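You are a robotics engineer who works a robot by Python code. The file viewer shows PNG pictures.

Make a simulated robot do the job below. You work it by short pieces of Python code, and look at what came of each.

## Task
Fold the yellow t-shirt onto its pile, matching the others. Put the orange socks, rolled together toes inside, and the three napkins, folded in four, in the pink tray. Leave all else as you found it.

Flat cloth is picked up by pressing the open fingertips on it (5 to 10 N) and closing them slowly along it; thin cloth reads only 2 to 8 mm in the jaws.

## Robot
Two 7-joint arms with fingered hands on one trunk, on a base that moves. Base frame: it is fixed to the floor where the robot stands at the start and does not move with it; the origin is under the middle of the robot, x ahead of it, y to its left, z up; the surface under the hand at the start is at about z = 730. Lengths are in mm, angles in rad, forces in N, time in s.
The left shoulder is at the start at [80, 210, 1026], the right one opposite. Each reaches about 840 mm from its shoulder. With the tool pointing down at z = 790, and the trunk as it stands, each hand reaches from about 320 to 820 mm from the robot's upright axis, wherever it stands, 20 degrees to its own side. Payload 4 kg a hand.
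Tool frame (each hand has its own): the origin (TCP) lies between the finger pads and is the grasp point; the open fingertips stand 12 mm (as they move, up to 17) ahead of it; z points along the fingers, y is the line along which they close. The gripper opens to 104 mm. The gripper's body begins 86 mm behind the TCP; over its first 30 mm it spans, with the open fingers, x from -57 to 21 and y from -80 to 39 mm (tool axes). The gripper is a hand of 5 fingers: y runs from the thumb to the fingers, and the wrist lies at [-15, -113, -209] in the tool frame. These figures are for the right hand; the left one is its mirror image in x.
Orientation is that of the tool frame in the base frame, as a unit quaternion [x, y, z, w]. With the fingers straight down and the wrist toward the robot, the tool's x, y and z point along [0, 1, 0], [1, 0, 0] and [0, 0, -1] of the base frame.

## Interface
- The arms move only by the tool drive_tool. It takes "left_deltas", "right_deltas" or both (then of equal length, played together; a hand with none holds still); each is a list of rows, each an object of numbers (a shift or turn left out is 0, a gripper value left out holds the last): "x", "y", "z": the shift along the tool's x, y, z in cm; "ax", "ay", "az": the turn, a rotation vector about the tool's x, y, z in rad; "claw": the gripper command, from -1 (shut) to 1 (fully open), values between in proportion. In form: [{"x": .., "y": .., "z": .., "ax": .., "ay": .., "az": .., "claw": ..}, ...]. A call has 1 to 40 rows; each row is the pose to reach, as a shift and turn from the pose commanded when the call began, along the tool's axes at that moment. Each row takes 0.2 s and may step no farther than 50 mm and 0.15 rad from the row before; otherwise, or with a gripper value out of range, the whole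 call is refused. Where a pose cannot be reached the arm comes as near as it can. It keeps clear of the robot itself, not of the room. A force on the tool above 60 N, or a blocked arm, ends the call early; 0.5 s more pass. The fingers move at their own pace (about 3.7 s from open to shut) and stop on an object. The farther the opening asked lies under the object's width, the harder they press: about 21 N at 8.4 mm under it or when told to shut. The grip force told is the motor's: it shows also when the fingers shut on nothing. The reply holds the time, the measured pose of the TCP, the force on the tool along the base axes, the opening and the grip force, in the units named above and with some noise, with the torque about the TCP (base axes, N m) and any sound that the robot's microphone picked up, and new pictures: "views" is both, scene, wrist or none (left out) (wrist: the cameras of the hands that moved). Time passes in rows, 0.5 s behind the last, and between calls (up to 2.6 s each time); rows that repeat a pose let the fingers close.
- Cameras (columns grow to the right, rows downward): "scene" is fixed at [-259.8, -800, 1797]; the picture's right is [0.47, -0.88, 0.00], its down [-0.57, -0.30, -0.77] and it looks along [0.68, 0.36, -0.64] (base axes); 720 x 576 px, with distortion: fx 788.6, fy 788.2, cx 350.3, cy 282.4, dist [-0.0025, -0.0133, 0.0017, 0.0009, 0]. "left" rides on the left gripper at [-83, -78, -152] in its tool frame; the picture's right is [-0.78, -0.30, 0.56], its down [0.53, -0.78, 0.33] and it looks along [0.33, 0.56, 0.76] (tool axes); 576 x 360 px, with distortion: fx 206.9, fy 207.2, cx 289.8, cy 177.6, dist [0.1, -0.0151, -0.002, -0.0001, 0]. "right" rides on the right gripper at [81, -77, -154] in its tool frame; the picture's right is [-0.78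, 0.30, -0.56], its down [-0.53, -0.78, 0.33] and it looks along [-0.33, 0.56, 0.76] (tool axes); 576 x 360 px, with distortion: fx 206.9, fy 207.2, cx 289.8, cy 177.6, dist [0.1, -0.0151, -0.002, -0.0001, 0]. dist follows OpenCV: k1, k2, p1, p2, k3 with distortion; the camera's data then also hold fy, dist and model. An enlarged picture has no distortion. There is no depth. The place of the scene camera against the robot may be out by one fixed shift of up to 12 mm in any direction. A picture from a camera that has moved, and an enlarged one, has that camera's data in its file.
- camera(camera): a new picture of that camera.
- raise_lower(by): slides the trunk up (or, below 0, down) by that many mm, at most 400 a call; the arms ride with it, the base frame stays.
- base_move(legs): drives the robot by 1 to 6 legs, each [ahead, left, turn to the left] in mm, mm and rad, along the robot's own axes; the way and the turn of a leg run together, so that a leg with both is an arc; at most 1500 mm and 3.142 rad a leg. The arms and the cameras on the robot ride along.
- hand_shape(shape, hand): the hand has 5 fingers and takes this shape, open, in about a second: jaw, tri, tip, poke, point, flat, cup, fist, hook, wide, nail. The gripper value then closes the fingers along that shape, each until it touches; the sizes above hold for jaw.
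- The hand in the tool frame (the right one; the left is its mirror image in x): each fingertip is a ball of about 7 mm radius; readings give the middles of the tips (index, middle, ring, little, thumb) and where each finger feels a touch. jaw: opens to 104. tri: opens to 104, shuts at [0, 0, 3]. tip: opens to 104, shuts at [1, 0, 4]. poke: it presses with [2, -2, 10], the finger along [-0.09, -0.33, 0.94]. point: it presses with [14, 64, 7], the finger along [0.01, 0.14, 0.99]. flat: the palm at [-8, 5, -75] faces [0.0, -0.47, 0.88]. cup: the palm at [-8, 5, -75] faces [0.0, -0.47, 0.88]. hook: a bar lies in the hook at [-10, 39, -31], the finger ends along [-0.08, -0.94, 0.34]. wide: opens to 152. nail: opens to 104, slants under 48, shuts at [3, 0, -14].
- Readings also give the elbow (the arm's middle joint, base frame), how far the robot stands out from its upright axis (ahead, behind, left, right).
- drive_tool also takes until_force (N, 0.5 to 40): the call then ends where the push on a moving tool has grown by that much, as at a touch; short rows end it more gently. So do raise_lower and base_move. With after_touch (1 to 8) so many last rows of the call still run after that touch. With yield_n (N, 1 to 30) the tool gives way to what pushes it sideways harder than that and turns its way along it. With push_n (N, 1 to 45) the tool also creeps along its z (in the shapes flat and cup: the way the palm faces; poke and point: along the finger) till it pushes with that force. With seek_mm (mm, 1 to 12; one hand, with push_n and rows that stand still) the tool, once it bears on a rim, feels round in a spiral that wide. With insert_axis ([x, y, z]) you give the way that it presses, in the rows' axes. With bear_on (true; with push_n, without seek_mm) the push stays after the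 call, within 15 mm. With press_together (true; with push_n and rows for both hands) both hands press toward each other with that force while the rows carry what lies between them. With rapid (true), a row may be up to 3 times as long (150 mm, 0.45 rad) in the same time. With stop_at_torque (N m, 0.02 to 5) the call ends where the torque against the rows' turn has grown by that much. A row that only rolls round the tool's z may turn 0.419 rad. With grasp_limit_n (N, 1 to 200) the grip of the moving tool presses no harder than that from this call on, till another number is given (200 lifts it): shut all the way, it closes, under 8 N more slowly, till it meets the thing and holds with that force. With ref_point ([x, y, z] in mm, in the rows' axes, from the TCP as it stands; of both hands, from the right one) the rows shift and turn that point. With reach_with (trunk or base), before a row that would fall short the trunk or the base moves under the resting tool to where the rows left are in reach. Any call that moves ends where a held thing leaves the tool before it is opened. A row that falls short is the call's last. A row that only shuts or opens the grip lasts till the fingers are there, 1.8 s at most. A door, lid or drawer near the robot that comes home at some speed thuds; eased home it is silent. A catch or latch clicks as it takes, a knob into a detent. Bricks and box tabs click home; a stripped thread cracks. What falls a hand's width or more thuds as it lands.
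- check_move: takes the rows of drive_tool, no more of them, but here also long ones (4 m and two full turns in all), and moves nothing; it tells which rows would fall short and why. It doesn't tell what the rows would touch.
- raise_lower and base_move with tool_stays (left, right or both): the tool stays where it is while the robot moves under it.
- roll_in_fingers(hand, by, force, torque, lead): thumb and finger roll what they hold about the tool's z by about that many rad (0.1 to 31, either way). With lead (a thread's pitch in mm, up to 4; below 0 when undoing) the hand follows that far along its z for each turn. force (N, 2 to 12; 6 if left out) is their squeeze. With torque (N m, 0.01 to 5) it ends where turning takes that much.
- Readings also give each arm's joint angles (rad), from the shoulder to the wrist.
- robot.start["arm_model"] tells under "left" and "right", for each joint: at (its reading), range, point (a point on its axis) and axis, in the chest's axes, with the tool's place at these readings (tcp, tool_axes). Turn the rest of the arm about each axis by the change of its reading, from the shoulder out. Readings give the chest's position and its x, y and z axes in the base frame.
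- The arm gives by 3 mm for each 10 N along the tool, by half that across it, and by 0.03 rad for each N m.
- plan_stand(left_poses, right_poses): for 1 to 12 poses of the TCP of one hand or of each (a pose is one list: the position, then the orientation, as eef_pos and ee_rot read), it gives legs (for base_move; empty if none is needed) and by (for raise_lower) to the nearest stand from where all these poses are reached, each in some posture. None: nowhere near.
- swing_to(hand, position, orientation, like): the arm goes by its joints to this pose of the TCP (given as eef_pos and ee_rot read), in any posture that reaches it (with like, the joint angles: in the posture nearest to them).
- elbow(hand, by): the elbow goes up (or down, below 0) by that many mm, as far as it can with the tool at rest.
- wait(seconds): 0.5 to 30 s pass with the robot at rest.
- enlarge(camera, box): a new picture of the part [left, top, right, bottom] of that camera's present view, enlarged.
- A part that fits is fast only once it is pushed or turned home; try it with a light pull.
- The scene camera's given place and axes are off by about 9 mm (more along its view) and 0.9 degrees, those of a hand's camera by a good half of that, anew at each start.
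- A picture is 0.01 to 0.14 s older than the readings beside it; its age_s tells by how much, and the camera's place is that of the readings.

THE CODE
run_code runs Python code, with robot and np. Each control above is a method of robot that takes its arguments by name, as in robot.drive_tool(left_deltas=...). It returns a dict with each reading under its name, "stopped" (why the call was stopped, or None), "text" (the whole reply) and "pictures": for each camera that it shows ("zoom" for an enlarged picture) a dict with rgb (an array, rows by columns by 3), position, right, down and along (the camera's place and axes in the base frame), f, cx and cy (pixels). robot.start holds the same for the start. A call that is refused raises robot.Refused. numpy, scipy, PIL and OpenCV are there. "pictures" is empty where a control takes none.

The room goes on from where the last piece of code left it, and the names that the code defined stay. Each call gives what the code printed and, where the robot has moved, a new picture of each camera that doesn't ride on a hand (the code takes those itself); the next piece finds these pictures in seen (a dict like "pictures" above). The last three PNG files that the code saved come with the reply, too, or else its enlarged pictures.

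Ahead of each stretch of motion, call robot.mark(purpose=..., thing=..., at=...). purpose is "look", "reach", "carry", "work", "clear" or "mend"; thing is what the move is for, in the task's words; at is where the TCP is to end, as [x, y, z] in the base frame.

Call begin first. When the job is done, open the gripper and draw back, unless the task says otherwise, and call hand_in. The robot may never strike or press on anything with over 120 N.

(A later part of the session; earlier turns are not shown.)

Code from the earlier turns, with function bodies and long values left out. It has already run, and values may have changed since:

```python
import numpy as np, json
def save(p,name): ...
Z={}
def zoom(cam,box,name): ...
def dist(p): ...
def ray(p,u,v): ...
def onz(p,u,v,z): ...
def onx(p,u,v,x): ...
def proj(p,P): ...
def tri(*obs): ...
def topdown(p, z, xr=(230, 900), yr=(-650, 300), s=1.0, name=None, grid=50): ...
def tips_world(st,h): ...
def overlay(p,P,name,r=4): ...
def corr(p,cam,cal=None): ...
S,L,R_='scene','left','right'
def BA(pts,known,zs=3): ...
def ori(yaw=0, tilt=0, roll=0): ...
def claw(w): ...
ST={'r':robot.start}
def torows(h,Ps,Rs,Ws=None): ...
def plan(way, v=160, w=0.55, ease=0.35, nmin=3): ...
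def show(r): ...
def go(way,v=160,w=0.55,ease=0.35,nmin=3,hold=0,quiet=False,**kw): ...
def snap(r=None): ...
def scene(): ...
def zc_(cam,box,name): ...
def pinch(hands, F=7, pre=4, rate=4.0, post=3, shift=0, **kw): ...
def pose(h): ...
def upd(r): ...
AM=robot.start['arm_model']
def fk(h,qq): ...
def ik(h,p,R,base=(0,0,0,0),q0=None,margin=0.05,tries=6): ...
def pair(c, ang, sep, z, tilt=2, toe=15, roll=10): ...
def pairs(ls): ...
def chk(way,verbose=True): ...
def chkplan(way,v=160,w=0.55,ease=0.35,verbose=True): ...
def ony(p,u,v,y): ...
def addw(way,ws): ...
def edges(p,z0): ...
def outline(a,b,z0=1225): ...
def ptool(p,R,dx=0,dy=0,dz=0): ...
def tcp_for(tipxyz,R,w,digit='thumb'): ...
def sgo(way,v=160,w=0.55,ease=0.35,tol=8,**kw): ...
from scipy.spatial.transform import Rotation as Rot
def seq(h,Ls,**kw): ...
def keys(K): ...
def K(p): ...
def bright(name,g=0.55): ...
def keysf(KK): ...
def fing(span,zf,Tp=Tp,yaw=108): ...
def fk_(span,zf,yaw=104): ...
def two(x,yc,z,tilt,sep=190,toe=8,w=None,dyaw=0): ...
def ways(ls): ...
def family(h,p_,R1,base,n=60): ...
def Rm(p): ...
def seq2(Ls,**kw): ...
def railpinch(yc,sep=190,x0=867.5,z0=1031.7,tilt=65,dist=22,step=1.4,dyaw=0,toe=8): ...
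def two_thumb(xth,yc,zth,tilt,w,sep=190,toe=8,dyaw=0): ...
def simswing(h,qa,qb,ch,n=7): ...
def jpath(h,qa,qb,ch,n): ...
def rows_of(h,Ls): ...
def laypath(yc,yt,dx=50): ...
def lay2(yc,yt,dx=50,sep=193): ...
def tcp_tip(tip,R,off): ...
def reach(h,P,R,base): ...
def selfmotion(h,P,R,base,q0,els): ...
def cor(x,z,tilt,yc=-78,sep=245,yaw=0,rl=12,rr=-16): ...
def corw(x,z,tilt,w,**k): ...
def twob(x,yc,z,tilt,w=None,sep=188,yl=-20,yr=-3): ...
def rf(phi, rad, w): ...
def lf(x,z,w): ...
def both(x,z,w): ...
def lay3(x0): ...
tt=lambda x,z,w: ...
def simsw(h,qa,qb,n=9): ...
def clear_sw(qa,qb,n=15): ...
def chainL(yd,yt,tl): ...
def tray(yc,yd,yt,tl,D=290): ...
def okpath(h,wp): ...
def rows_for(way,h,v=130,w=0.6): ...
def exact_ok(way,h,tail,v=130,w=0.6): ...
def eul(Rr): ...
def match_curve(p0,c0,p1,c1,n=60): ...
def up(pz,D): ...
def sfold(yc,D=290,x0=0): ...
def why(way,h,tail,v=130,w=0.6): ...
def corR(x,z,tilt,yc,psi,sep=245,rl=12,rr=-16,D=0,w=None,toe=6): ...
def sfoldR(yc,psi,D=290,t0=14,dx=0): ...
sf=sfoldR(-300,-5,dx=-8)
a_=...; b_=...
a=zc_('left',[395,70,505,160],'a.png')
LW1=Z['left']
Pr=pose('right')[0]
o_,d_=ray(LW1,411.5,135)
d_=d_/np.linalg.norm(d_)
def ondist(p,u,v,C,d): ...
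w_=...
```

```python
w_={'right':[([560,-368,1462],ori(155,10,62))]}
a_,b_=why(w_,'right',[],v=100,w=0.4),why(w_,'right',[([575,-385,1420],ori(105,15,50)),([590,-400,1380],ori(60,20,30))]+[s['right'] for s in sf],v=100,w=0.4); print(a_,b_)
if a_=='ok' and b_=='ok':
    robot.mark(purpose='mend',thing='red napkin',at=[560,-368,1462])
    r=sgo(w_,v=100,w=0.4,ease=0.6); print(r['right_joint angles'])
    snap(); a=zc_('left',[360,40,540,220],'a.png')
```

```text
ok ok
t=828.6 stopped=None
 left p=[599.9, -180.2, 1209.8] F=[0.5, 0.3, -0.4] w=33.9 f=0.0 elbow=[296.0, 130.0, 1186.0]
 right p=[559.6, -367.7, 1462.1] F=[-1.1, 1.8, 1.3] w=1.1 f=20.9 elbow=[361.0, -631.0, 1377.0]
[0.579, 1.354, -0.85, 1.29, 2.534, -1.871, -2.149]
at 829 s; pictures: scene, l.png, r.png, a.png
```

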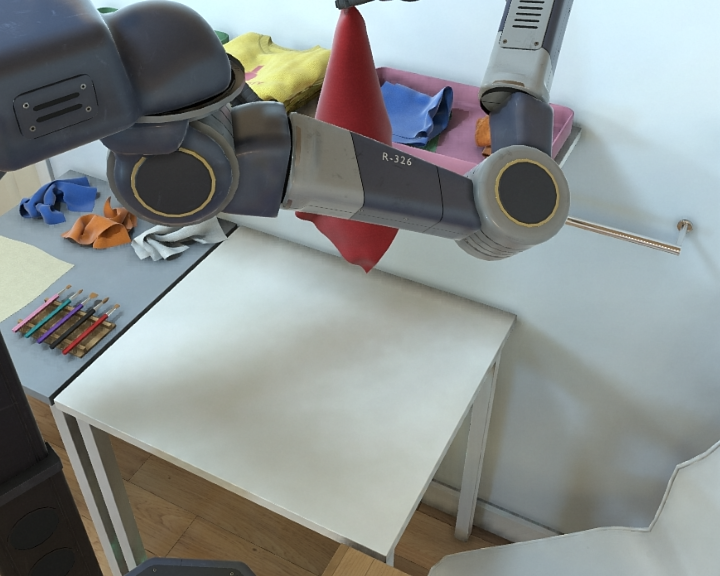

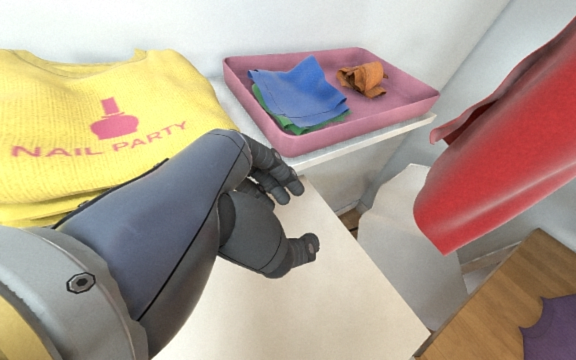

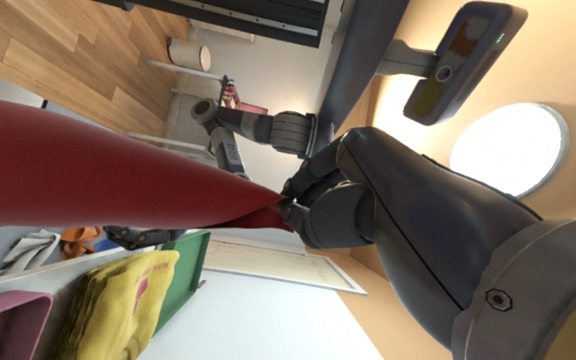

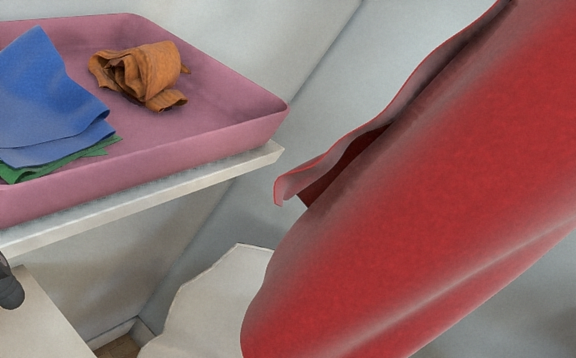

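```python
LA2=zc_('left',[410,90,490,170],'a0.png'); bright('a0.png',1.3); Pr=pose('right')[0]
for d in (228,236,245): print(ondist(a,280,205,Pr,d).round())
Rl=ori(-8,0,50)
w_={'left':[([606,-262,1262],Rl,30)]}
print(why(w_,'left',[([595,-350,1240],Rl)]))
robot.mark(purpose='reach',thing='red napkin',at=[606,-262,1262])
r=sgo(w_,v=100)
snap(); a=zc_('left',[300,110,460,270],'a.png'); bright('a.png',1.3)
```

```text
[ 596. -348. 1238.]
[ 599. -364. 1229.]
[ 603. -380. 1221.]
ok
t=830.7 stopped=None
 left p=[606.4, -262.7, 1262.6] F=[-0.7, 1.1, 0.1] w=30.1 f=0.1 elbow=[328.0, -29.0, 1156.0]
 right p=[559.1, -368.4, 1461.9] F=[-1.6, 1.5, 1.5] w=1.1 f=20.9 elbow=[360.0, -631.9, 1377.0]
at 831 s; pictures: scene, l.png, r.png, a.png
```

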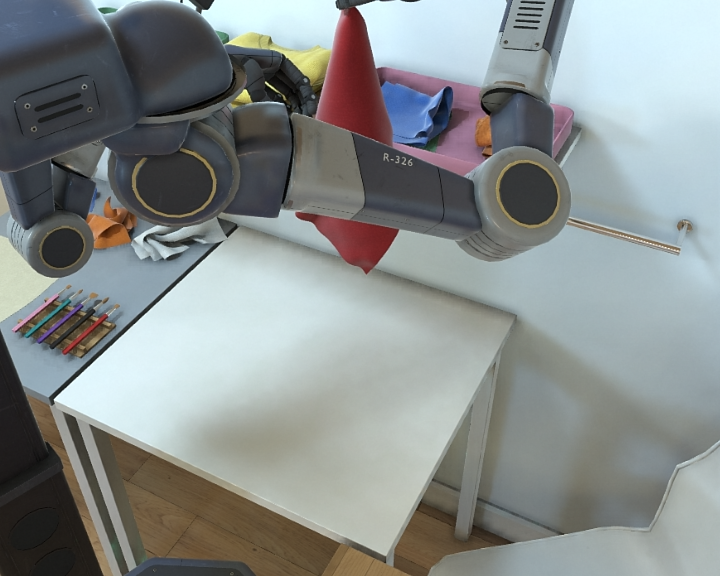

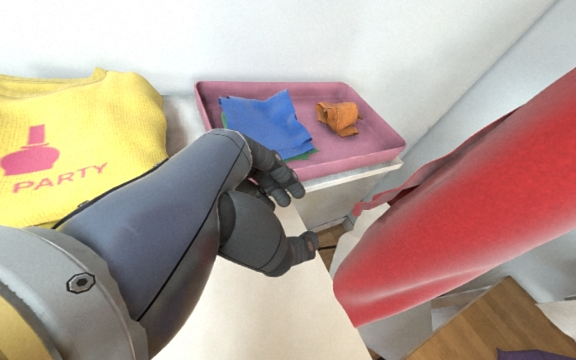

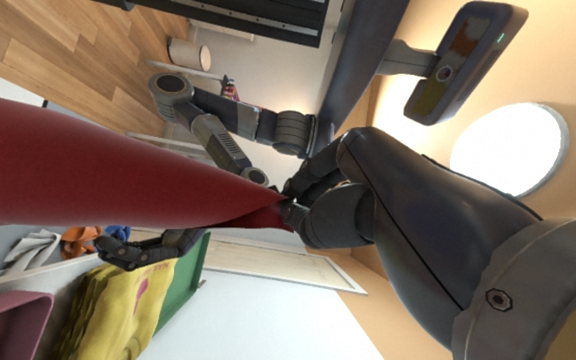

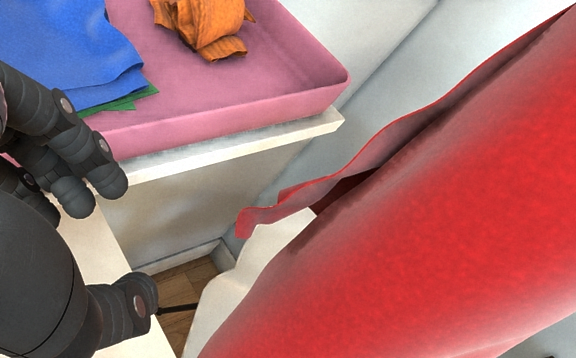

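```python
LA3=zc_('left',[340,165,420,235],'a1.png'); bright('a1.png',1.3); save(LA2,'a0.png'); bright('a0.png',1.3)
```

```text
at 831 s; pictures: a1.png, a0.png
```

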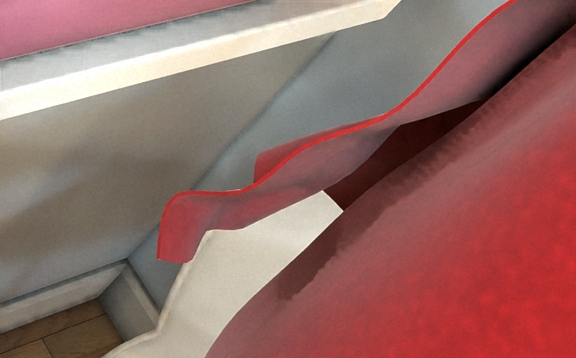

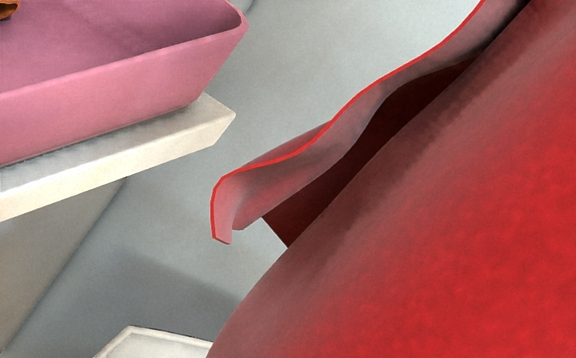

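```python
for nm,u0,u1 in (('tip',(213,237),(158,259)),('e2a',(230,243),(185,262)),('bend',(216,183),(170,200)),('e2b',(243,229),(222,231)),('back',(262,217),(323,191))):
    X,e=tri((LA2,*u0),(LA3,*u1)); print(nm,X,e,round(float(np.linalg.norm(X-Pr))))
match_curve(LA2,[(211,205),(222,178),(260,165),(300,150),(340,113),(385,78),(440,45)],LA3,[(158,259),(160,225),(172,198),(190,192),(240,191),(260,182),(290,155),(335,133),(385,117),(420,88),(460,45),(515,0)])
print(LA2['position'],LA3['position'])
```

```text
tip [ 592.6 -326.2 1248.5] [0.1, 0.1] 220
e2a [ 591.  -334.2 1245.4] [0.1, 0.1] 222
bend [ 600.6 -330.7 1256.1] [0.0, 0.0] 213
e2b [ 595.4 -351.9 1240.7] [0.4, 0.4] 225
back [ 605.7 -412.4 1216.1] [1.8, 1.8] 254
   (211, 205) [212. 192.] (array([ 606.4, -360.1, 1236.7]), [0.1, 0.1])
   (222, 178) [172. 198.] (array([ 600.1, -329.6, 1258.2]), [0.1, 0.1])
   (260, 165) [160. 227.] (array([ 590.2, -308.9, 1274.1]), [0.1, 0.1])
   (300, 150) [258. 183.] (array([ 594.7, -342.8, 1266. ]), [0.0, 0.0])
   (340, 113) [251. 186.] (array([ 588.5, -322.2, 1283.8]), [0.0, 0.0])
   (385, 78) [443.  63.] (array([ 610.6, -426.3, 1257.4]), [0.0, 0.0])
   (440, 45) [384. 117.] (array([ 589.3, -349.1, 1292.8]), [0.1, 0.1])
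[ 536.58 -105.43 1365.3 ] [ 543.65 -184.41 1416.65]
at 831 s; pictures: none, as the robot has not moved
```

```python
Rl=ori(-22,0,50); w0=24
tcl=tcp_for([580,-339,1258],Rl,w0); pre=tcp_for([584,-303,1264],Rl,w0)
print(tcl.round(1),pre.round(1),proj(LA3,np.array([[584,-303,1264],[580,-339,1258],tcl])).round())
w_={'left':[(pre,Rl,w0),(tcl,Rl,w0)]}
print(why(w_,'left',[((tcl+sf[0]['left'][0])/2,ori(-15,5,32))]+[s['left'] for s in sf]))
robot.mark(purpose='reach',thing='red napkin',at=[float(v) for v in tcl])
r=sgo(w_,v=60)
snap(); a=zc_('left',[250,140,390,280],'a.png'); bright('a.png',1.4)
```

```text
[ 598.8 -344.5 1259.6] [ 602.8 -308.5 1265.6] [[128. 295.]
 [269. 273.]
 [235. 181.]]
n=6 left hand would fall short: row 8 (row 8: the arm would meet the robot's body; short by 5.0 mm and 0.017 rad; another posture of the arm reaches the last pose; with reach_with the robot looks for a place from which the rows are in reach)
t=833.2 stopped=None
 left p=[598.4, -344.6, 1259.3] F=[-0.3, 0.2, -1.0] w=24.0 f=0.1 elbow=[339.0, -105.0, 1175.0]
 right p=[559.3, -368.7, 1462.2] F=[-1.1, 1.7, 1.3] w=1.1 f=21.3 elbow=[360.0, -631.9, 1377.0]
at 833 s; pictures: scene, l.png, r.png, a.png
```

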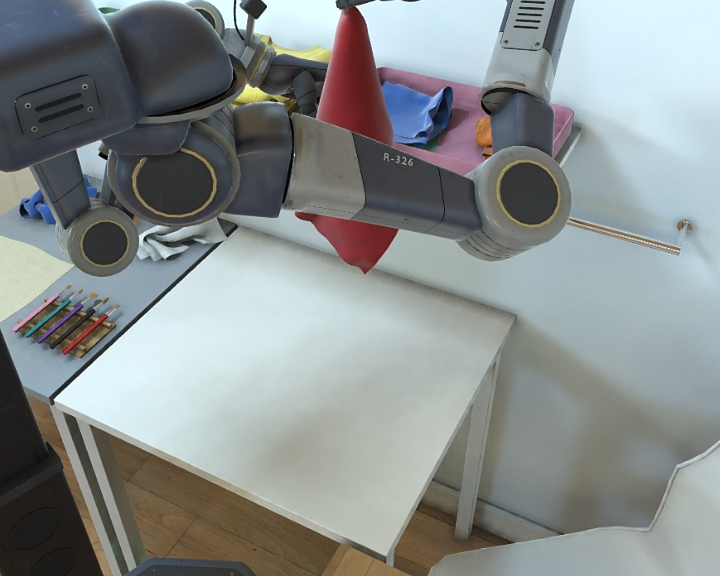

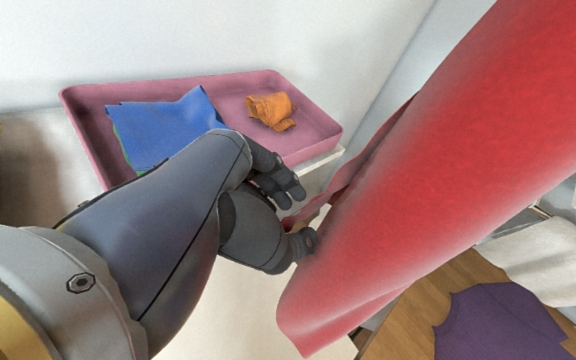

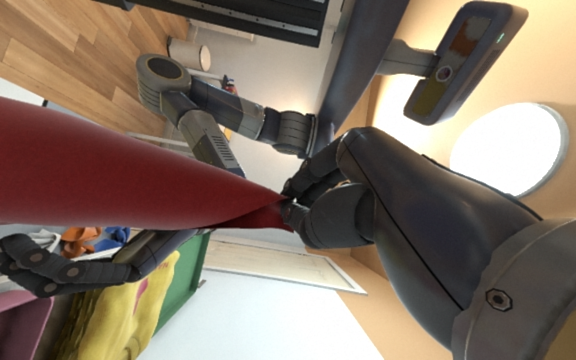

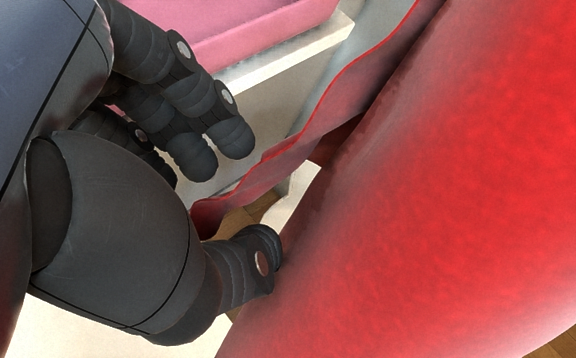

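```python
print(tri((LA3,158,259),(a,203,238)))
robot.mark(purpose='mend',thing='red napkin',at=[float(v) for v in tcl])
r=seq('left',[(tcl,Rl,w_) for w_ in (18,12,6,1,0,0)])
print(r['left_fingertips'])
snap(); a=zc_('left',[250,140,390,280],'a.png'); bright('a.png',1.4)
```

```text
(array([ 597.3, -339.6, 1232.6]), [0.0, 0.0])
t=836.4 stopped=None
 left p=[599.4, -343.5, 1259.5] F=[-0.2, 0.4, -0.8] w=0.0 f=21.1 elbow=[340.0, -105.0, 1175.0]
 right p=[559.3, -368.7, 1462.2] F=[-1.1, 1.6, 1.3] w=1.1 f=21.2 elbow=[360.0, -631.9, 1377.0]
[[-7.0, 4.3, 3.3], [11.1, 0.7, 3.5], [27.8, 0.1, 0.0], [42.7, 0.1, -11.8], [-0.1, -5.1, 3.0]]
at 837 s; pictures: scene, l.png, r.png, a.png
```

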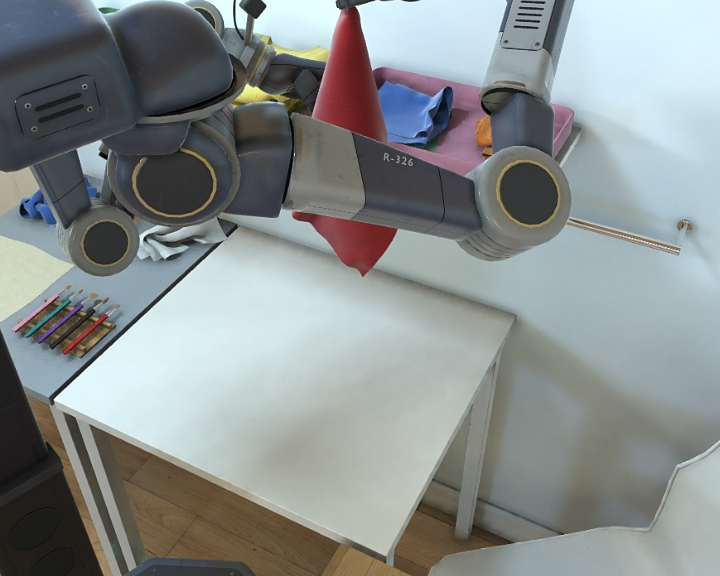

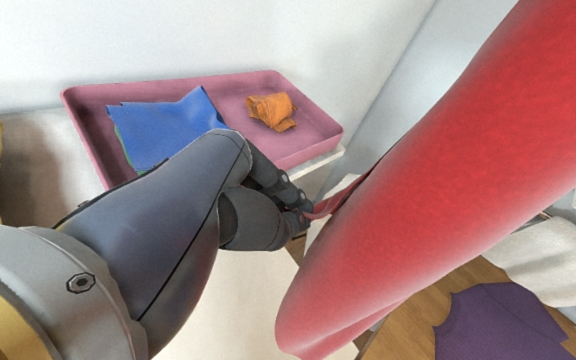

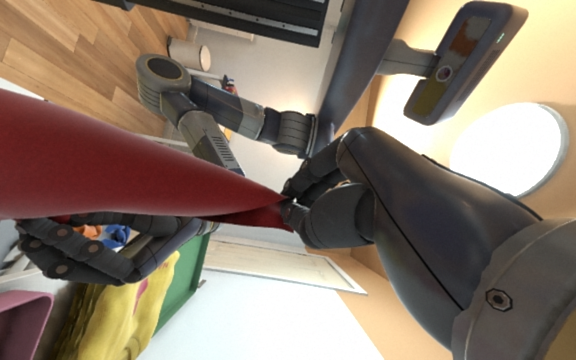

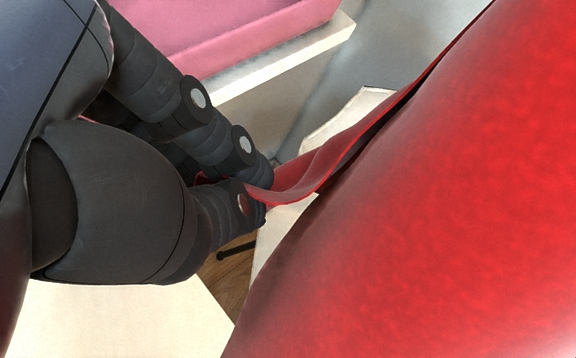

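```python
r=ST['r']; qR=np.array(r['right_joint angles']); qL=np.array(r['left_joint angles']); print(qR,qL,r['chest position'],r['robot x, y, heading'])
Rb=Rot.from_euler('z',-20.2,degrees=True); o=np.array([199.5,-164.1,1024+430.])
def FK(h,q):
    P_,M_,pts_=fk(h,q); return Rb.apply(P_)+o,Rb.as_matrix()@M_,Rb.apply(np.array(pts_))+o
for h,q in (('right',qR),('left',qL)):
    P_,M_,pts_=FK(h,q); print(h,P_.round(),pose(h)[0].round(),eul(Rot.from_matrix(M_)),pts_.round())
print(AM['right']['range'])
base2=(199.5,-164.1,-20.2,430)
for pz,Rz in [([590,-420,1300],ori(-10,15,0)),([590,-420,1300],ori(-10,20,20)),([785,-445,1132],ori(-10,24,5)),([630,-410,1039],ori(-10,23,0))]:
    for q0 in ([0.6,1.3,-1.0,1.8,1.0,-1.4,0.4],[0.6,1.3,-1.0,1.8,-2.1,1.4,-2.6],[0.3,1.7,-1.8,1.8,-2.1,1.0,-2.6]):
        print(pz,ik('right',pz,Rz,base2,q0=q0,tries=1))
```

```text
[ 0.58  1.35 -0.85  1.29  2.53 -1.87 -2.15] [-1.11  0.41  1.    2.1   0.34 -1.53  0.42] [200.4, -167.0, 1454.5] [199.5, -164.1, -0.352]
right [ 558. -362. 1463.] [ 559. -369. 1462.] [154.9   9.8  62. ] [[ 201. -386. 1525.]
 [ 201. -386. 1455.]
 [ 254. -457. 1436.]
 [ 362. -628. 1378.]
 [ 434. -601. 1440.]
 [ 601. -579. 1554.]
 [ 580. -515. 1535.]]
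left [ 598. -339. 1261.] [ 599. -344. 1260.] [-21.9   0.5  50.4] [[ 346.    8. 1524.]
 [ 346.    8. 1454.]
 [ 350.  -28. 1371.]
 [ 341. -103. 1174.]
 [ 403. -107. 1250.]
 [ 556. -138. 1382.]
 [ 579. -193. 1347.]]
[[-1.8675, 1.8675], [-1.15192, 2.16421], [-2.56563, 2.56563], [0.03491, 2.56563], [-2.86234, 2.86234], [-2.00713, 2.00713], [-3.00197, 3.00197]]
[590, -420, 1300] (np.float64(0.0), array([ 0.74,  1.09, -1.21,  2.24,  0.56, -1.63,  0.9 ]), array([ 305., -629., 1312.]))
[590, -420, 1300] (np.float64(0.0), array([ 0.76,  1.13, -1.24,  2.24, -2.56,  1.61, -2.21]), array([ 304., -636., 1322.]))
[590, -420, 1300] (np.float64(0.0), array([ 0.85,  1.57, -1.48,  2.24, -2.38,  1.33, -1.86]), array([ 290., -674., 1453.]))
[590, -420, 1300] (np.float64(0.0), array([ 0.51,  1.27, -1.43,  2.22,  0.3 , -1.91,  1.05]), array([ 373., -615., 1363.]))
[590, -420, 1300] (np.float64(0.0), array([ 0.51,  1.33, -1.47,  2.22, -2.79,  1.9 , -2.03]), array([ 375., -621., 1381.]))
[590, -420, 1300] (np.float64(0.0), array([ 0.51,  1.8 , -1.71,  2.22, -2.46,  1.66, -1.61]), array([ 377., -620., 1526.]))
[785, -445, 1132] (np.float64(0.0), array([ 0.43,  0.79, -1.26,  1.38, -0.06, -0.88,  0.87]), array([ 335., -547., 1239.]))
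[785, -445, 1132] (np.float64(3.8), array([ 0.11,  1.72, -2.52,  1.38, -2.81,  0.75, -0.93]), array([ 459., -529., 1515.]))
[785, -445, 1132] (np.float64(3.8), array([ 0.11,  1.72, -2.52,  1.38, -2.81,  0.75, -0.93]), array([ 459., -529., 1515.]))
[630, -410, 1039] (np.float64(0.0), array([ 0.62, -0.19, -0.8 ,  1.72, -0.13, -0.54, -0.01]), array([ 150., -337., 1163.]))
[630, -410, 1039] (np.float64(46.3), array([ 1.53,  0.36, -1.94,  1.69, -2.81,  0.53, -2.95]), array([ 149., -489., 1177.]))
[630, -410, 1039] (np.float64(47.9), array([ 0.12,  1.54, -2.52,  1.7 , -2.81,  1.13, -0.84]), array([ 464., -532., 1463.]))
at 837 s; pictures: none, as the robot has not moved
```

```python
def hand_pts(h):
    sx=1 if h=='right' else -1
    P=[([0,0,4],8),([-43,10,-12],8),([6,30,-35],12),([-43,30,-45],12),([10,30,-80],14),([-45,30,-85],14),([0,-45,-45],14),([0,-60,-85],22),([10,25,-115],15),([-45,25,-115],15),([-15,-70,-130],42),([-15,-95,-170],45),([-15,-113,-209],50),([81,-77,-154],30)]
    return np.array([[p[0]*sx,p[1],p[2]] for p,_ in P],float),np.array([r_ for _,r_ in P],float)
def clear_pose(h,p,Rr):
    Q,rad=hand_pts(h); Q=np.array(p,float)+Rr.apply(Q)
    d_rail=(np.hypot(Q[:,0]-868,Q[:,2]-1031)-10-rad).min()
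    d_shelf=(np.hypot(np.maximum(689-Q[:,0],0),np.maximum(np.maximum(1142-Q[:,2],Q[:,2]-1240),0))-rad).min()
    d_tab=(Q[2:,2]-rad[2:]-730).min()
    return np.round([d_rail,d_shelf,d_tab])
def hh(l,r_):
    Ql,rl=hand_pts('left'); Qr,rr=hand_pts('right'); Ql=l[0]+l[1].apply(Ql); Qr=r_[0]+r_[1].apply(Qr)
    return round(float((np.linalg.norm(Ql[:,None]-Qr[None],axis=2)-rl[:,None]-rr[None]).min()))
def WP(l,lo,r_,ro): return {'left':(np.array(l,float),ori(*lo)),'right':(np.array(r_,float),ori(*ro))}
PSI=-97; C0=np.array([652.,-262,0])
def side(s,z,lo,ro,sep=236,de=0,C=None,psi=None):
    psi=PSI if psi is None else psi; C=C0 if C is None else C
    f=np.array([np.cos(np.radians(psi)),np.sin(np.radians(psi)),0]); e=np.array([-f[1],f[0],0]); m=C+f*s+e*de+[0,0,z]
    return WP(m+e*sep/2,lo,m-e*sep/2,ro)
phA=[WP([605,-280,1262],(-35,10,35),[548,-375,1420],(152,10,58)),WP([612,-215,1275],(-48,25,18),[535,-385,1350],(150,10,52)),WP([612,-190,1290],(-55,40,0),[525,-380,1290],(148,10,48))]
phC=[WP([700,-198,1000],(-70,48,-5),[512,-310,1000],(148,10,45)),side(0,1000,(-85,48,-10),(148,10,42))]
phD=[side(94,943,(-88,42,-8),(148,12,40)),side(195,842,(-90,34,-5),(148,15,35)),side(112,822,(-90,30,-5),(148,18,32)),side(45,755,(-90,24,0),(148,20,28))]
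for w_ in phA+phC+phD:
    print(w_['left'][0].round(),w_['right'][0].round(),round(float(np.linalg.norm(w_['left'][0]-w_['right'][0]))),clear_pose('left',*w_['left']),clear_pose('right',*w_['right']),hh(w_['left'],w_['right']))
def chain2(L,D=0):
    rr=robot.check_move(**{h+'_deltas':torows(h,np.array([l[h][0]+[0,0,d_] for l,d_ in L]),[l[h][1] for l,d_ in L]) for h in ('left','right')})
    return 'ok' if 'every row is in reach' in rr['text'] else ' || '.join(l[:260] for l in rr['text'].split('\n') if 'short' in l)
print(chain2([(l,0) for l in phA]+[(l,290) for l in phC+phD]))
```

```text
[ 605. -280. 1262.] [ 548. -375. 1420.] 193 [298.  35. 537.] [471. 206. 659.] 131
[ 612. -215. 1275.] [ 535. -385. 1350.] 201 [310.  45. 551.] [434. 169. 607.] 165
[ 612. -190. 1290.] [ 525. -380. 1290.] 209 [334.  70. 552.] [401. 143. 559.] 164
[ 700. -198. 1000.] [ 512. -310. 1000.] 219 [113.  29. 253.] [268.  82. 277.] 173
[ 769. -276. 1000.] [ 535. -248. 1000.] 236 [ 42.  27. 252.] [244.  54. 281.] 102
[ 758. -370.  943.] [ 523. -341.  943.] 236 [ 55.  69. 202.] [231.  71. 223.] 114
[ 745. -470.  842.] [ 511. -441.  842.] 236 [ 88. 139. 110.] [225. 137. 122.] 124
[ 755. -388.  822.] [ 521. -359.  822.] 236 [ 83. 145.  94.] [208. 146. 100.] 122
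[ 764. -321.  755.] [ 529. -292.  755.] 236 [ 99. 192.  34.] [213. 203.  33.] 119
ok
at 837 s; pictures: scene
```

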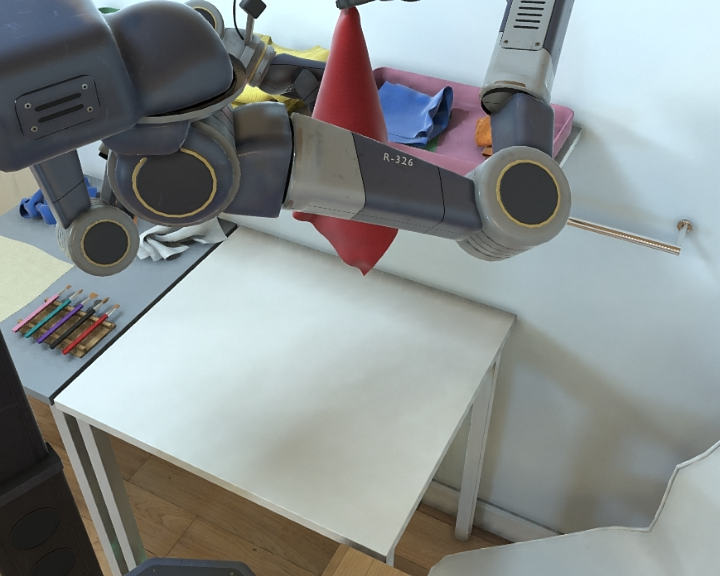

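```python
robot.mark(purpose='mend',thing='red napkin',at=[612,-190,1290])
r=sgo(ways(phA),v=110,w=0.55); print(r['left_joint angles'],r['right_joint angles'],r['left_fingertips'])
snap()
```

```text
t=840.2 stopped=None
 left p=[611.3, -190.0, 1291.5] F=[-1.8, -2.7, -0.4] w=0.0 f=21.1 elbow=[296.0, 78.0, 1167.0]
 right p=[525.4, -378.6, 1289.7] F=[-0.8, 3.7, 0.9] w=1.1 f=20.9 elbow=[290.0, -639.0, 1314.0]
[-0.819, -0.26, 1.047, 2.445, 0.986, -1.105, -0.515] [0.801, 1.108, -1.171, 1.51, 2.244, -1.819, -2.265] [[-6.1, 3.1, 4.9], [11.0, 1.0, 4.3], [27.8, -1.1, 0.5], [42.7, 0.1, -11.8], [0.8, -3.5, 3.1]]
at 840 s; pictures: scene, l.png, r.png
```

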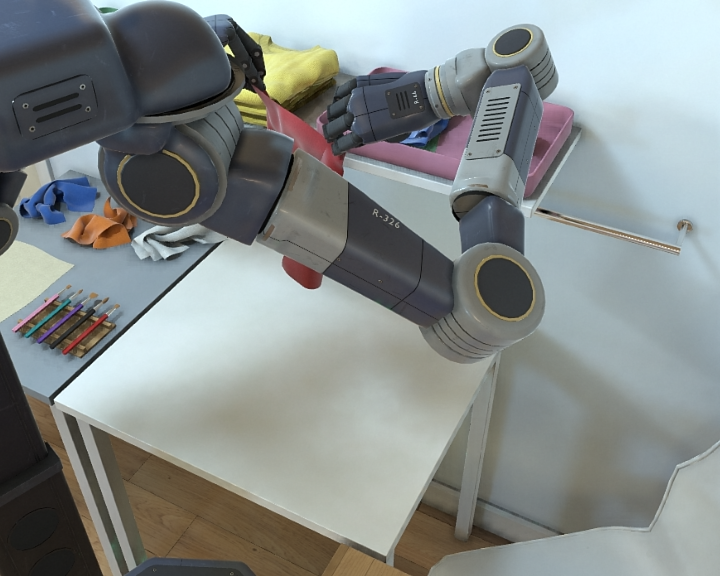

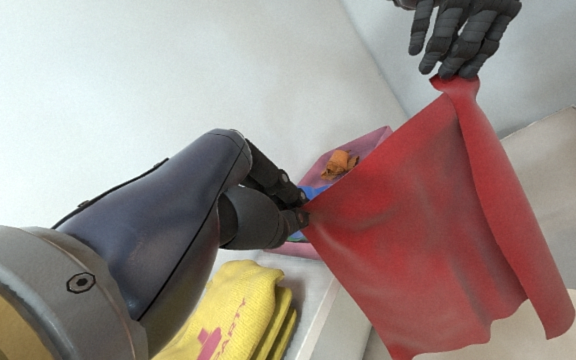

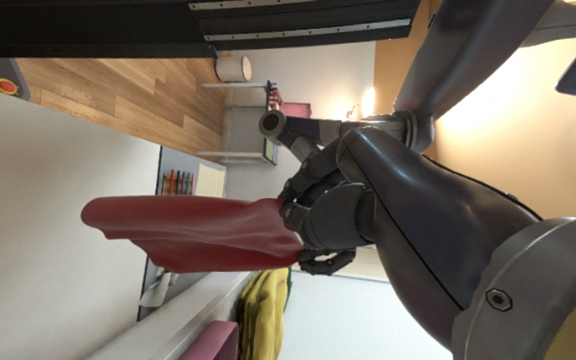

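```python
a=zc_('left',[400,40,520,140],'a.png'); bright('a.png',1.2); b=zc_('right',[230,160,340,290],'b.png'); bright('b.png',1.6); c=zc_(S,[235,60,395,190],'c.png')
```

```text
at 842 s; pictures: a.png, b.png, c.png
```

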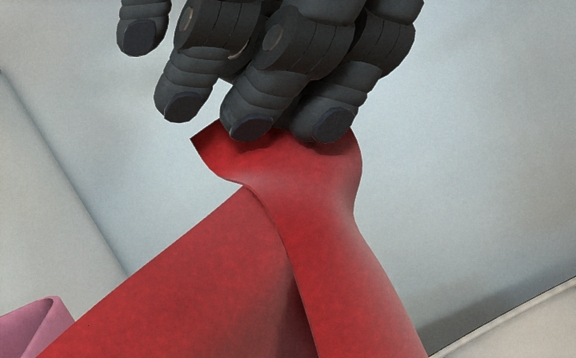

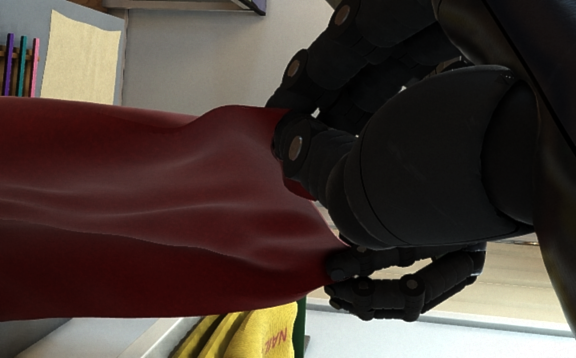

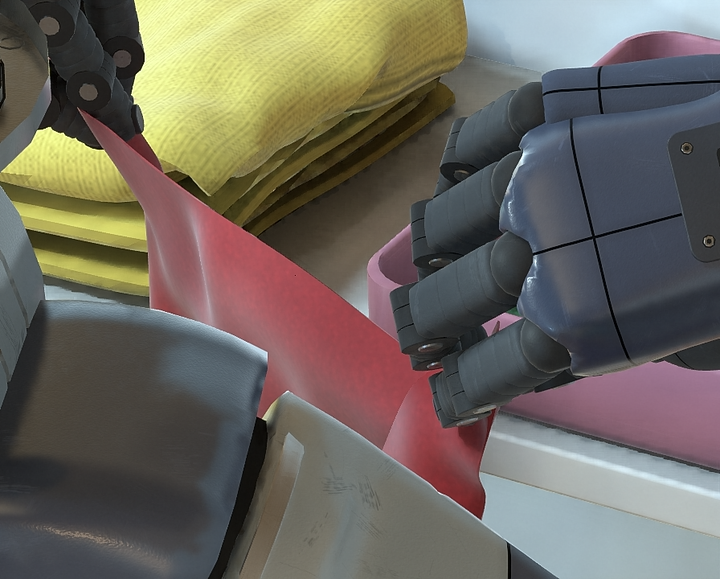

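```python
def chain1(h,L):
    rr=robot.check_move(**{h+'_deltas':torows(h,np.array([np.array(p_,float) for p_,R_x in L]),[R_x for p_,R_x in L])})
    return 'ok' if 'every row is in reach' in rr['text'] else ' || '.join(l[:150] for l in rr['text'].split('\n') if 'short' in l)
for D_ in (290,200):
  for yw,tl_,ro in ((165,0,45),(175,0,45),(185,0,45),(175,-15,45),(190,-20,45),(205,-30,45),(185,0,70),(200,-15,70),(175,-15,20),(190,-30,20)):
    L_=[([512,-310,1000+D_],ori((148+yw)/2,(10+tl_)/2,(48+ro)/2)),([545,-248,1000+D_],ori(yw,tl_,ro)),([530,-341,943+D_],ori(yw,tl_,ro)),([515,-441,842+D_],ori(yw,tl_,ro))]
    print(D_,yw,tl_,ro,chain1('right',L_))
```

```text
290 165 0 45 ok
290 175 0 45 right hand would fall short: row 4 (row 4: joint 6, 7 at its end (1 is at the shoulder); short by 25.0 mm and 0.0 rad; another posture of the arm reac
290 185 0 45 right hand would fall short: row 4 (row 4: joint 6, 7 at its end (1 is at the shoulder); short by 80.0 mm and 0.0 rad; another posture of the arm reac
290 175 -15 45 right hand would fall short: row 4 (row 4: joint 6, 7 at its end (1 is at the shoulder); short by 37.0 mm and 0.0 rad; another posture of the arm reac
290 190 -20 45 right hand would fall short: row 4 (row 4: joint 6, 7 at its end (1 is at the shoulder); short by 120.0 mm and 0.0 rad; another posture of the arm rea
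290 205 -30 45 right hand would fall short: row 3, 4 (row 3: joint 6, 7 at its end (1 is at the shoulder); short by 97.0 mm and 0.0 rad; another posture of the arm r
290 185 0 70 right hand would fall short: row 3, 4 (row 3: joint 6, 7 at its end (1 is at the shoulder); short by 50.0 mm and 0.0 rad; no clear posture reaches the
290 200 -15 70 right hand would fall short: row 2, 3, 4 (row 2: joint 6, 7 at its end (1 is at the shoulder); short by 22.0 mm and 0.175 rad; another posture of the 
290 175 -15 20 ok
290 190 -30 20 ok
200 165 0 45 right hand would fall short: row 4 (row 4: joint 6, 7 at its end (1 is at the shoulder); short by 43.0 mm and 0.0 rad; another posture of the arm reac
200 175 0 45 right hand would fall short: row 4 (row 4: joint 6, 7 at its end (1 is at the shoulder); short by 83.0 mm and 0.0 rad; another posture of the arm reac
200 185 0 45 right hand would fall short: row 4 (row 4: joint 6, 7 at its end (1 is at the shoulder); short by 131.0 mm and 0.0 rad; another posture of the arm rea
200 175 -15 45 right hand would fall short: row 4 (row 4: joint 7 at its end (1 is at the shoulder); short by 106.0 mm and 0.0 rad; another posture of the arm reache
200 190 -20 45 right hand would fall short: row 3, 4 (row 3: joint 6, 7 at its end (1 is at the shoulder); short by 45.0 mm and 0.0 rad; another posture of the arm r
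200 205 -30 45 right hand would fall short: row 2, 3, 4 (row 2: joint 6, 7 at its end (1 is at the shoulder); short by 17.0 mm and 0.157 rad; another posture of the 
200 185 0 70 right hand would fall short: row 2, 3, 4 (row 2: joint 6, 7 at its end (1 is at the shoulder); short by 6.0 mm and 0.035 rad; no clear posture reaches
200 200 -15 70 right hand would fall short: row 2, 3, 4 (row 2: joint 6, 7 at its end (1 is at the shoulder); short by 42.0 mm and 0.349 rad; another posture of the 
200 175 -15 20 ok
200 190 -30 20 right hand would fall short: row 4 (row 4: joint 7 at its end (1 is at the shoulder); short by 11.0 mm and 0.017 rad; another posture of the arm reach
at 842 s; pictures: scene
```

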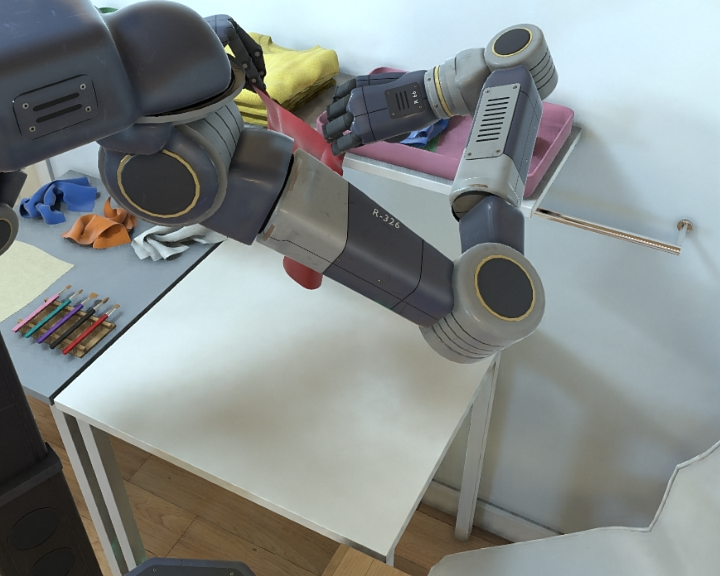

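```python
robot.mark(purpose='mend',thing='red napkin',at=[611,-190,1005])
r=upd(robot.raise_lower(by=-285)); show(r); print(r['chest position'])
snap()
```

```text
t=845.4 stopped=None
 left p=[611.6, -190.5, 1007.2] F=[-1.4, -3.9, 1.4] w=0.0 f=20.8 elbow=[297.0, 74.0, 881.0]
 right p=[525.6, -378.3, 1005.6] F=[-0.5, 4.5, 0.4] w=1.1 f=21.2 elbow=[291.0, -640.0, 1029.0]
[199.4, -165.8, 1169.0]
at 846 s; pictures: scene, l.png, r.png
```

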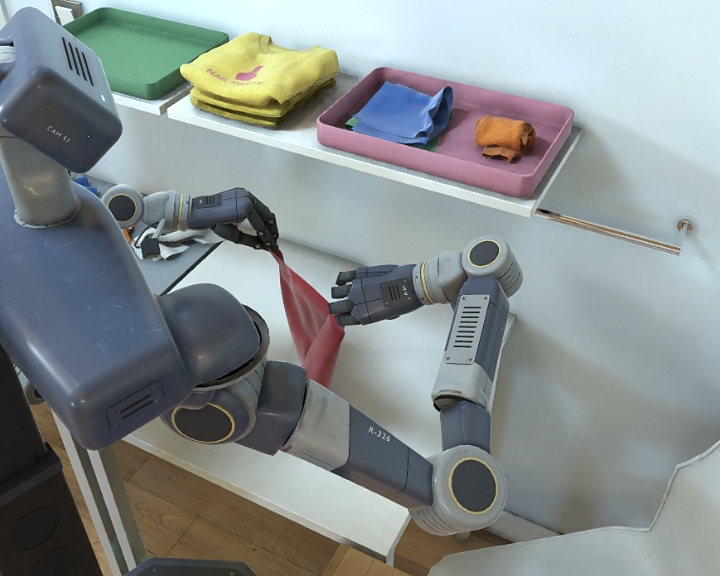

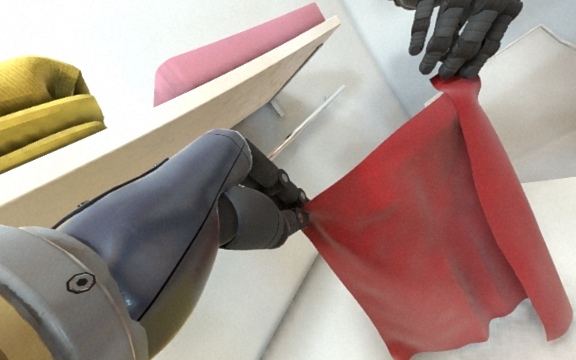

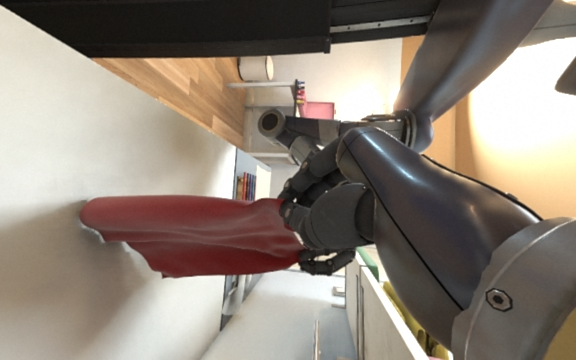

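```python
b=zc_('right',[290,250,410,360],'b.png'); a=zc_('left',[240,70,360,170],'a.png')
for u in ((338,292),(333,292),(343,292)): print(onx(Z['right'],*u,930).round(),onz(Z['right'],*u,1135).round())
print(onx(Z['left'],280,113,940).round(),onx(Z['left'],272,100,940).round())
```

```text
[ 930.  468. 1122.] [ 990.  614. 1135.]
[ 930.  461. 1100.] [1150.  997. 1135.]
[ 930.  475. 1145.] [ 893.  384. 1135.]
[ 940. -558. 1100.] [ 940. -563. 1142.]
at 846 s; pictures: b.png, a.png
```

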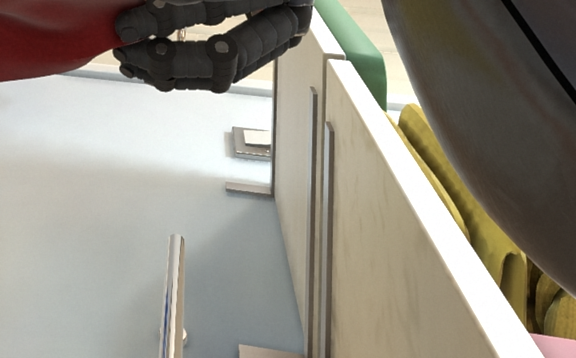

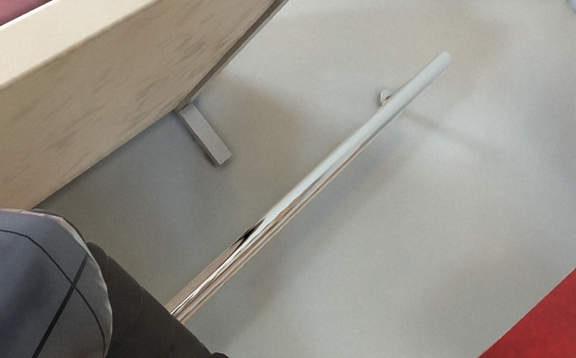

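```python
C0=np.array([650.,-262,0])
phC=[WP([690,-203,1008],(-68,53,-5),[518,-322,1010],(162,0,46)),side(0,1008,(-85,55,-10),(188,-18,45),sep=212)]
phD=[side(94,943,(-88,44,-8),(182,-18,40),sep=225),side(195,842,(-90,34,-5),(172,-10,28),sep=225),side(112,822,(-90,30,-5),(168,0,22),sep=225),side(45,755,(-90,24,0),(165,8,15),sep=225)]
for w_ in phC+phD:
    print(w_['left'][0].round(),w_['right'][0].round(),round(float(np.linalg.norm(w_['left'][0]-w_['right'][0]))),clear_pose('left',*w_['left']),clear_pose('right',*w_['right']),hh(w_['left'],w_['right']))
print(chain2([(l,0) for l in phC+phD]))
out=plan(ways(phC),100,0.5); d_=np.linalg.norm(out['left'][0]-out['right'][0],axis=1); print(d_.round())
print(min(clear_pose('left',p_,R_x)[1] for p_,R_x in zip(out['left'][0],out['left'][1])),min(clear_pose('right',p_,R_x)[1] for p_,R_x in zip(out['right'][0],out['right'][1])))
```

```text
[ 690. -203. 1008.] [ 518. -322. 1010.] 209 [124.  28. 255.] [256.  57. 288.] 172
[ 755. -275. 1008.] [ 545. -249. 1008.] 212 [ 56.  29. 253.] [208.  17. 276.] 112
[ 750. -369.  943.] [ 527. -342.  943.] 225 [ 63.  77. 200.] [242.  53. 214.] 128
[ 738. -469.  842.] [ 515. -442.  842.] 225 [ 95. 139. 110.] [229.  92. 122.] 121
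[ 748. -387.  822.] [ 525. -359.  822.] 225 [ 89. 145.  94.] [186.  88. 110.] 92
[ 756. -320.  755.] [ 533. -293.  755.] 225 [103. 192.  34.] [167. 151.  48.] 67
ok
[206. 206. 206. 207. 209. 210. 210. 210. 210. 210. 211. 212.]
27.0 17.0
at 846 s; pictures: scene
```

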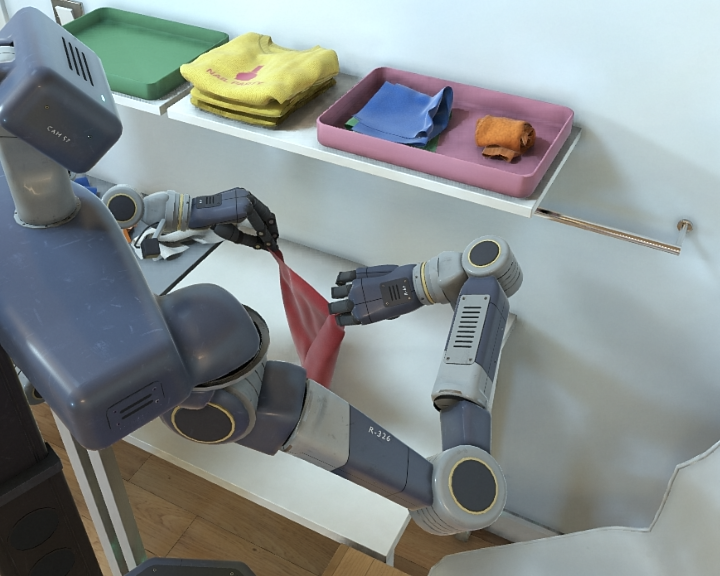

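```python
C0=np.array([632.,-265,0])
phC=[WP([680,-204,1008],(-68,53,-5),[508,-323,1010],(162,0,46)),side(0,1008,(-85,55,-10),(188,-18,45),sep=212)]
phD=[side(94,943,(-88,44,-8),(182,-18,40),sep=225),side(195,842,(-90,34,-5),(172,-10,28),sep=225),side(112,822,(-90,30,-5),(168,0,22),sep=225),side(45,755,(-90,24,0),(165,8,15),sep=225)]
res=chain2([(l,0) for l in phC+phD]); print(res)
if res=='ok':
    robot.mark(purpose='mend',thing='red napkin',at=[float(v) for v in phC[-1]['left'][0]])
    r=sgo(ways(phC),v=90,w=0.45,ease=0.5); print(r['left_joint angles'],r['right_joint angles'])
    snap()
```

```text
ok
t=849.1 stopped=None
 left p=[737.0, -278.2, 1005.5] F=[-1.0, 0.9, 0.7] w=0.0 f=21.0 elbow=[430.0, -120.0, 910.0]
 right p=[526.3, -252.5, 1007.2] F=[-2.5, 1.1, 0.7] w=0.9 f=20.8 elbow=[412.0, -582.0, 1078.9]
[-0.506, 0.559, 0.99, 1.656, 1.119, -1.576, -1.293] [0.318, 1.288, -1.171, 1.543, 2.053, -1.841, -2.646]
at 849 s; pictures: scene, l.png, r.png
```

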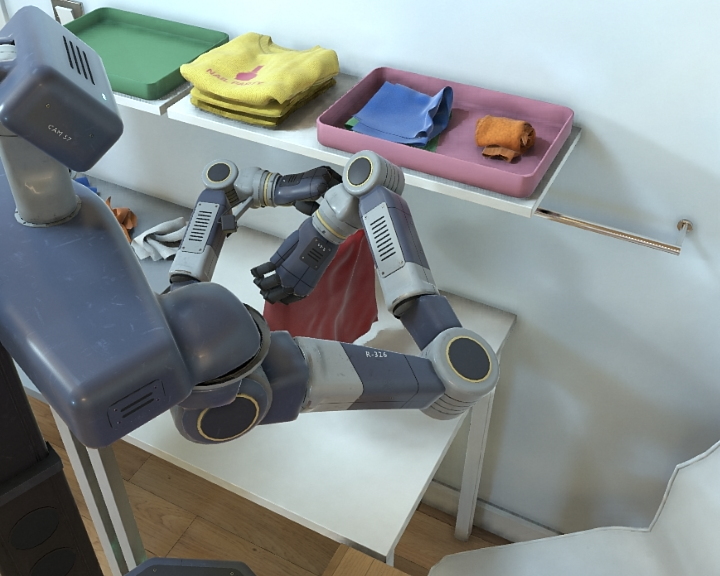

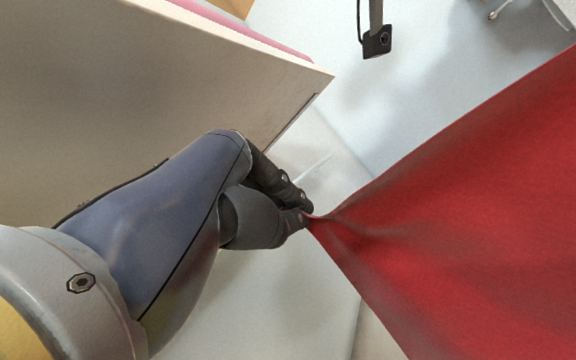

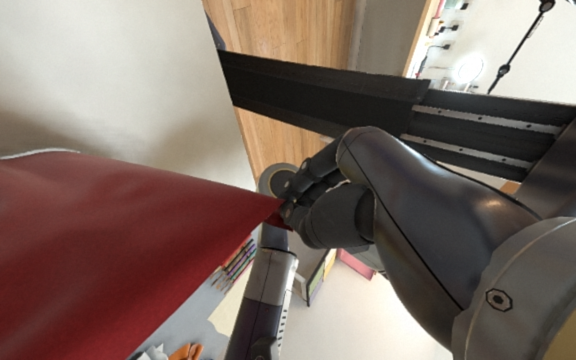

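```python
a=zc_('left',[270,170,370,260],'a.png'); bright('a.png',1.4); b=zc_('right',[0,110,320,360],'b.png'); bright('b.png',1.3); c=zc_(S,[235,205,415,365],'c.png'); bright('c.png',1.2)
print(ST['r']['left_fingertips'],ST['r']['right_fingertips'])
pl_,pr_=pose('left')[0],pose('right')[0]
def onplane(p,u,v,P0,n):
    o_,d_=ray(p,u,v); return o_+d_*((P0-o_)@n)/(d_@n)
nn=np.cross(pl_-pr_,[0,0,1]); nn/=np.linalg.norm(nn)
for u in ((325,215),(390,168),(460,117),(520,78),(575,43)): print(onplane(Z['left'],*u,pl_,nn).round())
```

```text
[[-7.0, 2.7, 3.5], [11.0, 1.0, 4.3], [27.8, -1.1, 0.5], [42.7, 0.1, -11.8], [0.8, -3.5, 3.1]] [[6.0, 10.1, 3.9], [-9.9, 6.9, 2.6], [-27.5, 1.7, 0.0], [-42.8, 4.6, -11.8], [-0.1, 3.5, -0.9]]
[ 713. -275.  994.]
[ 652. -268.  999.]
[ 615. -263. 1003.]
[ 595. -261. 1004.]
[ 581. -259. 1004.]
at 850 s; pictures: a.png, b.png, c.png
```

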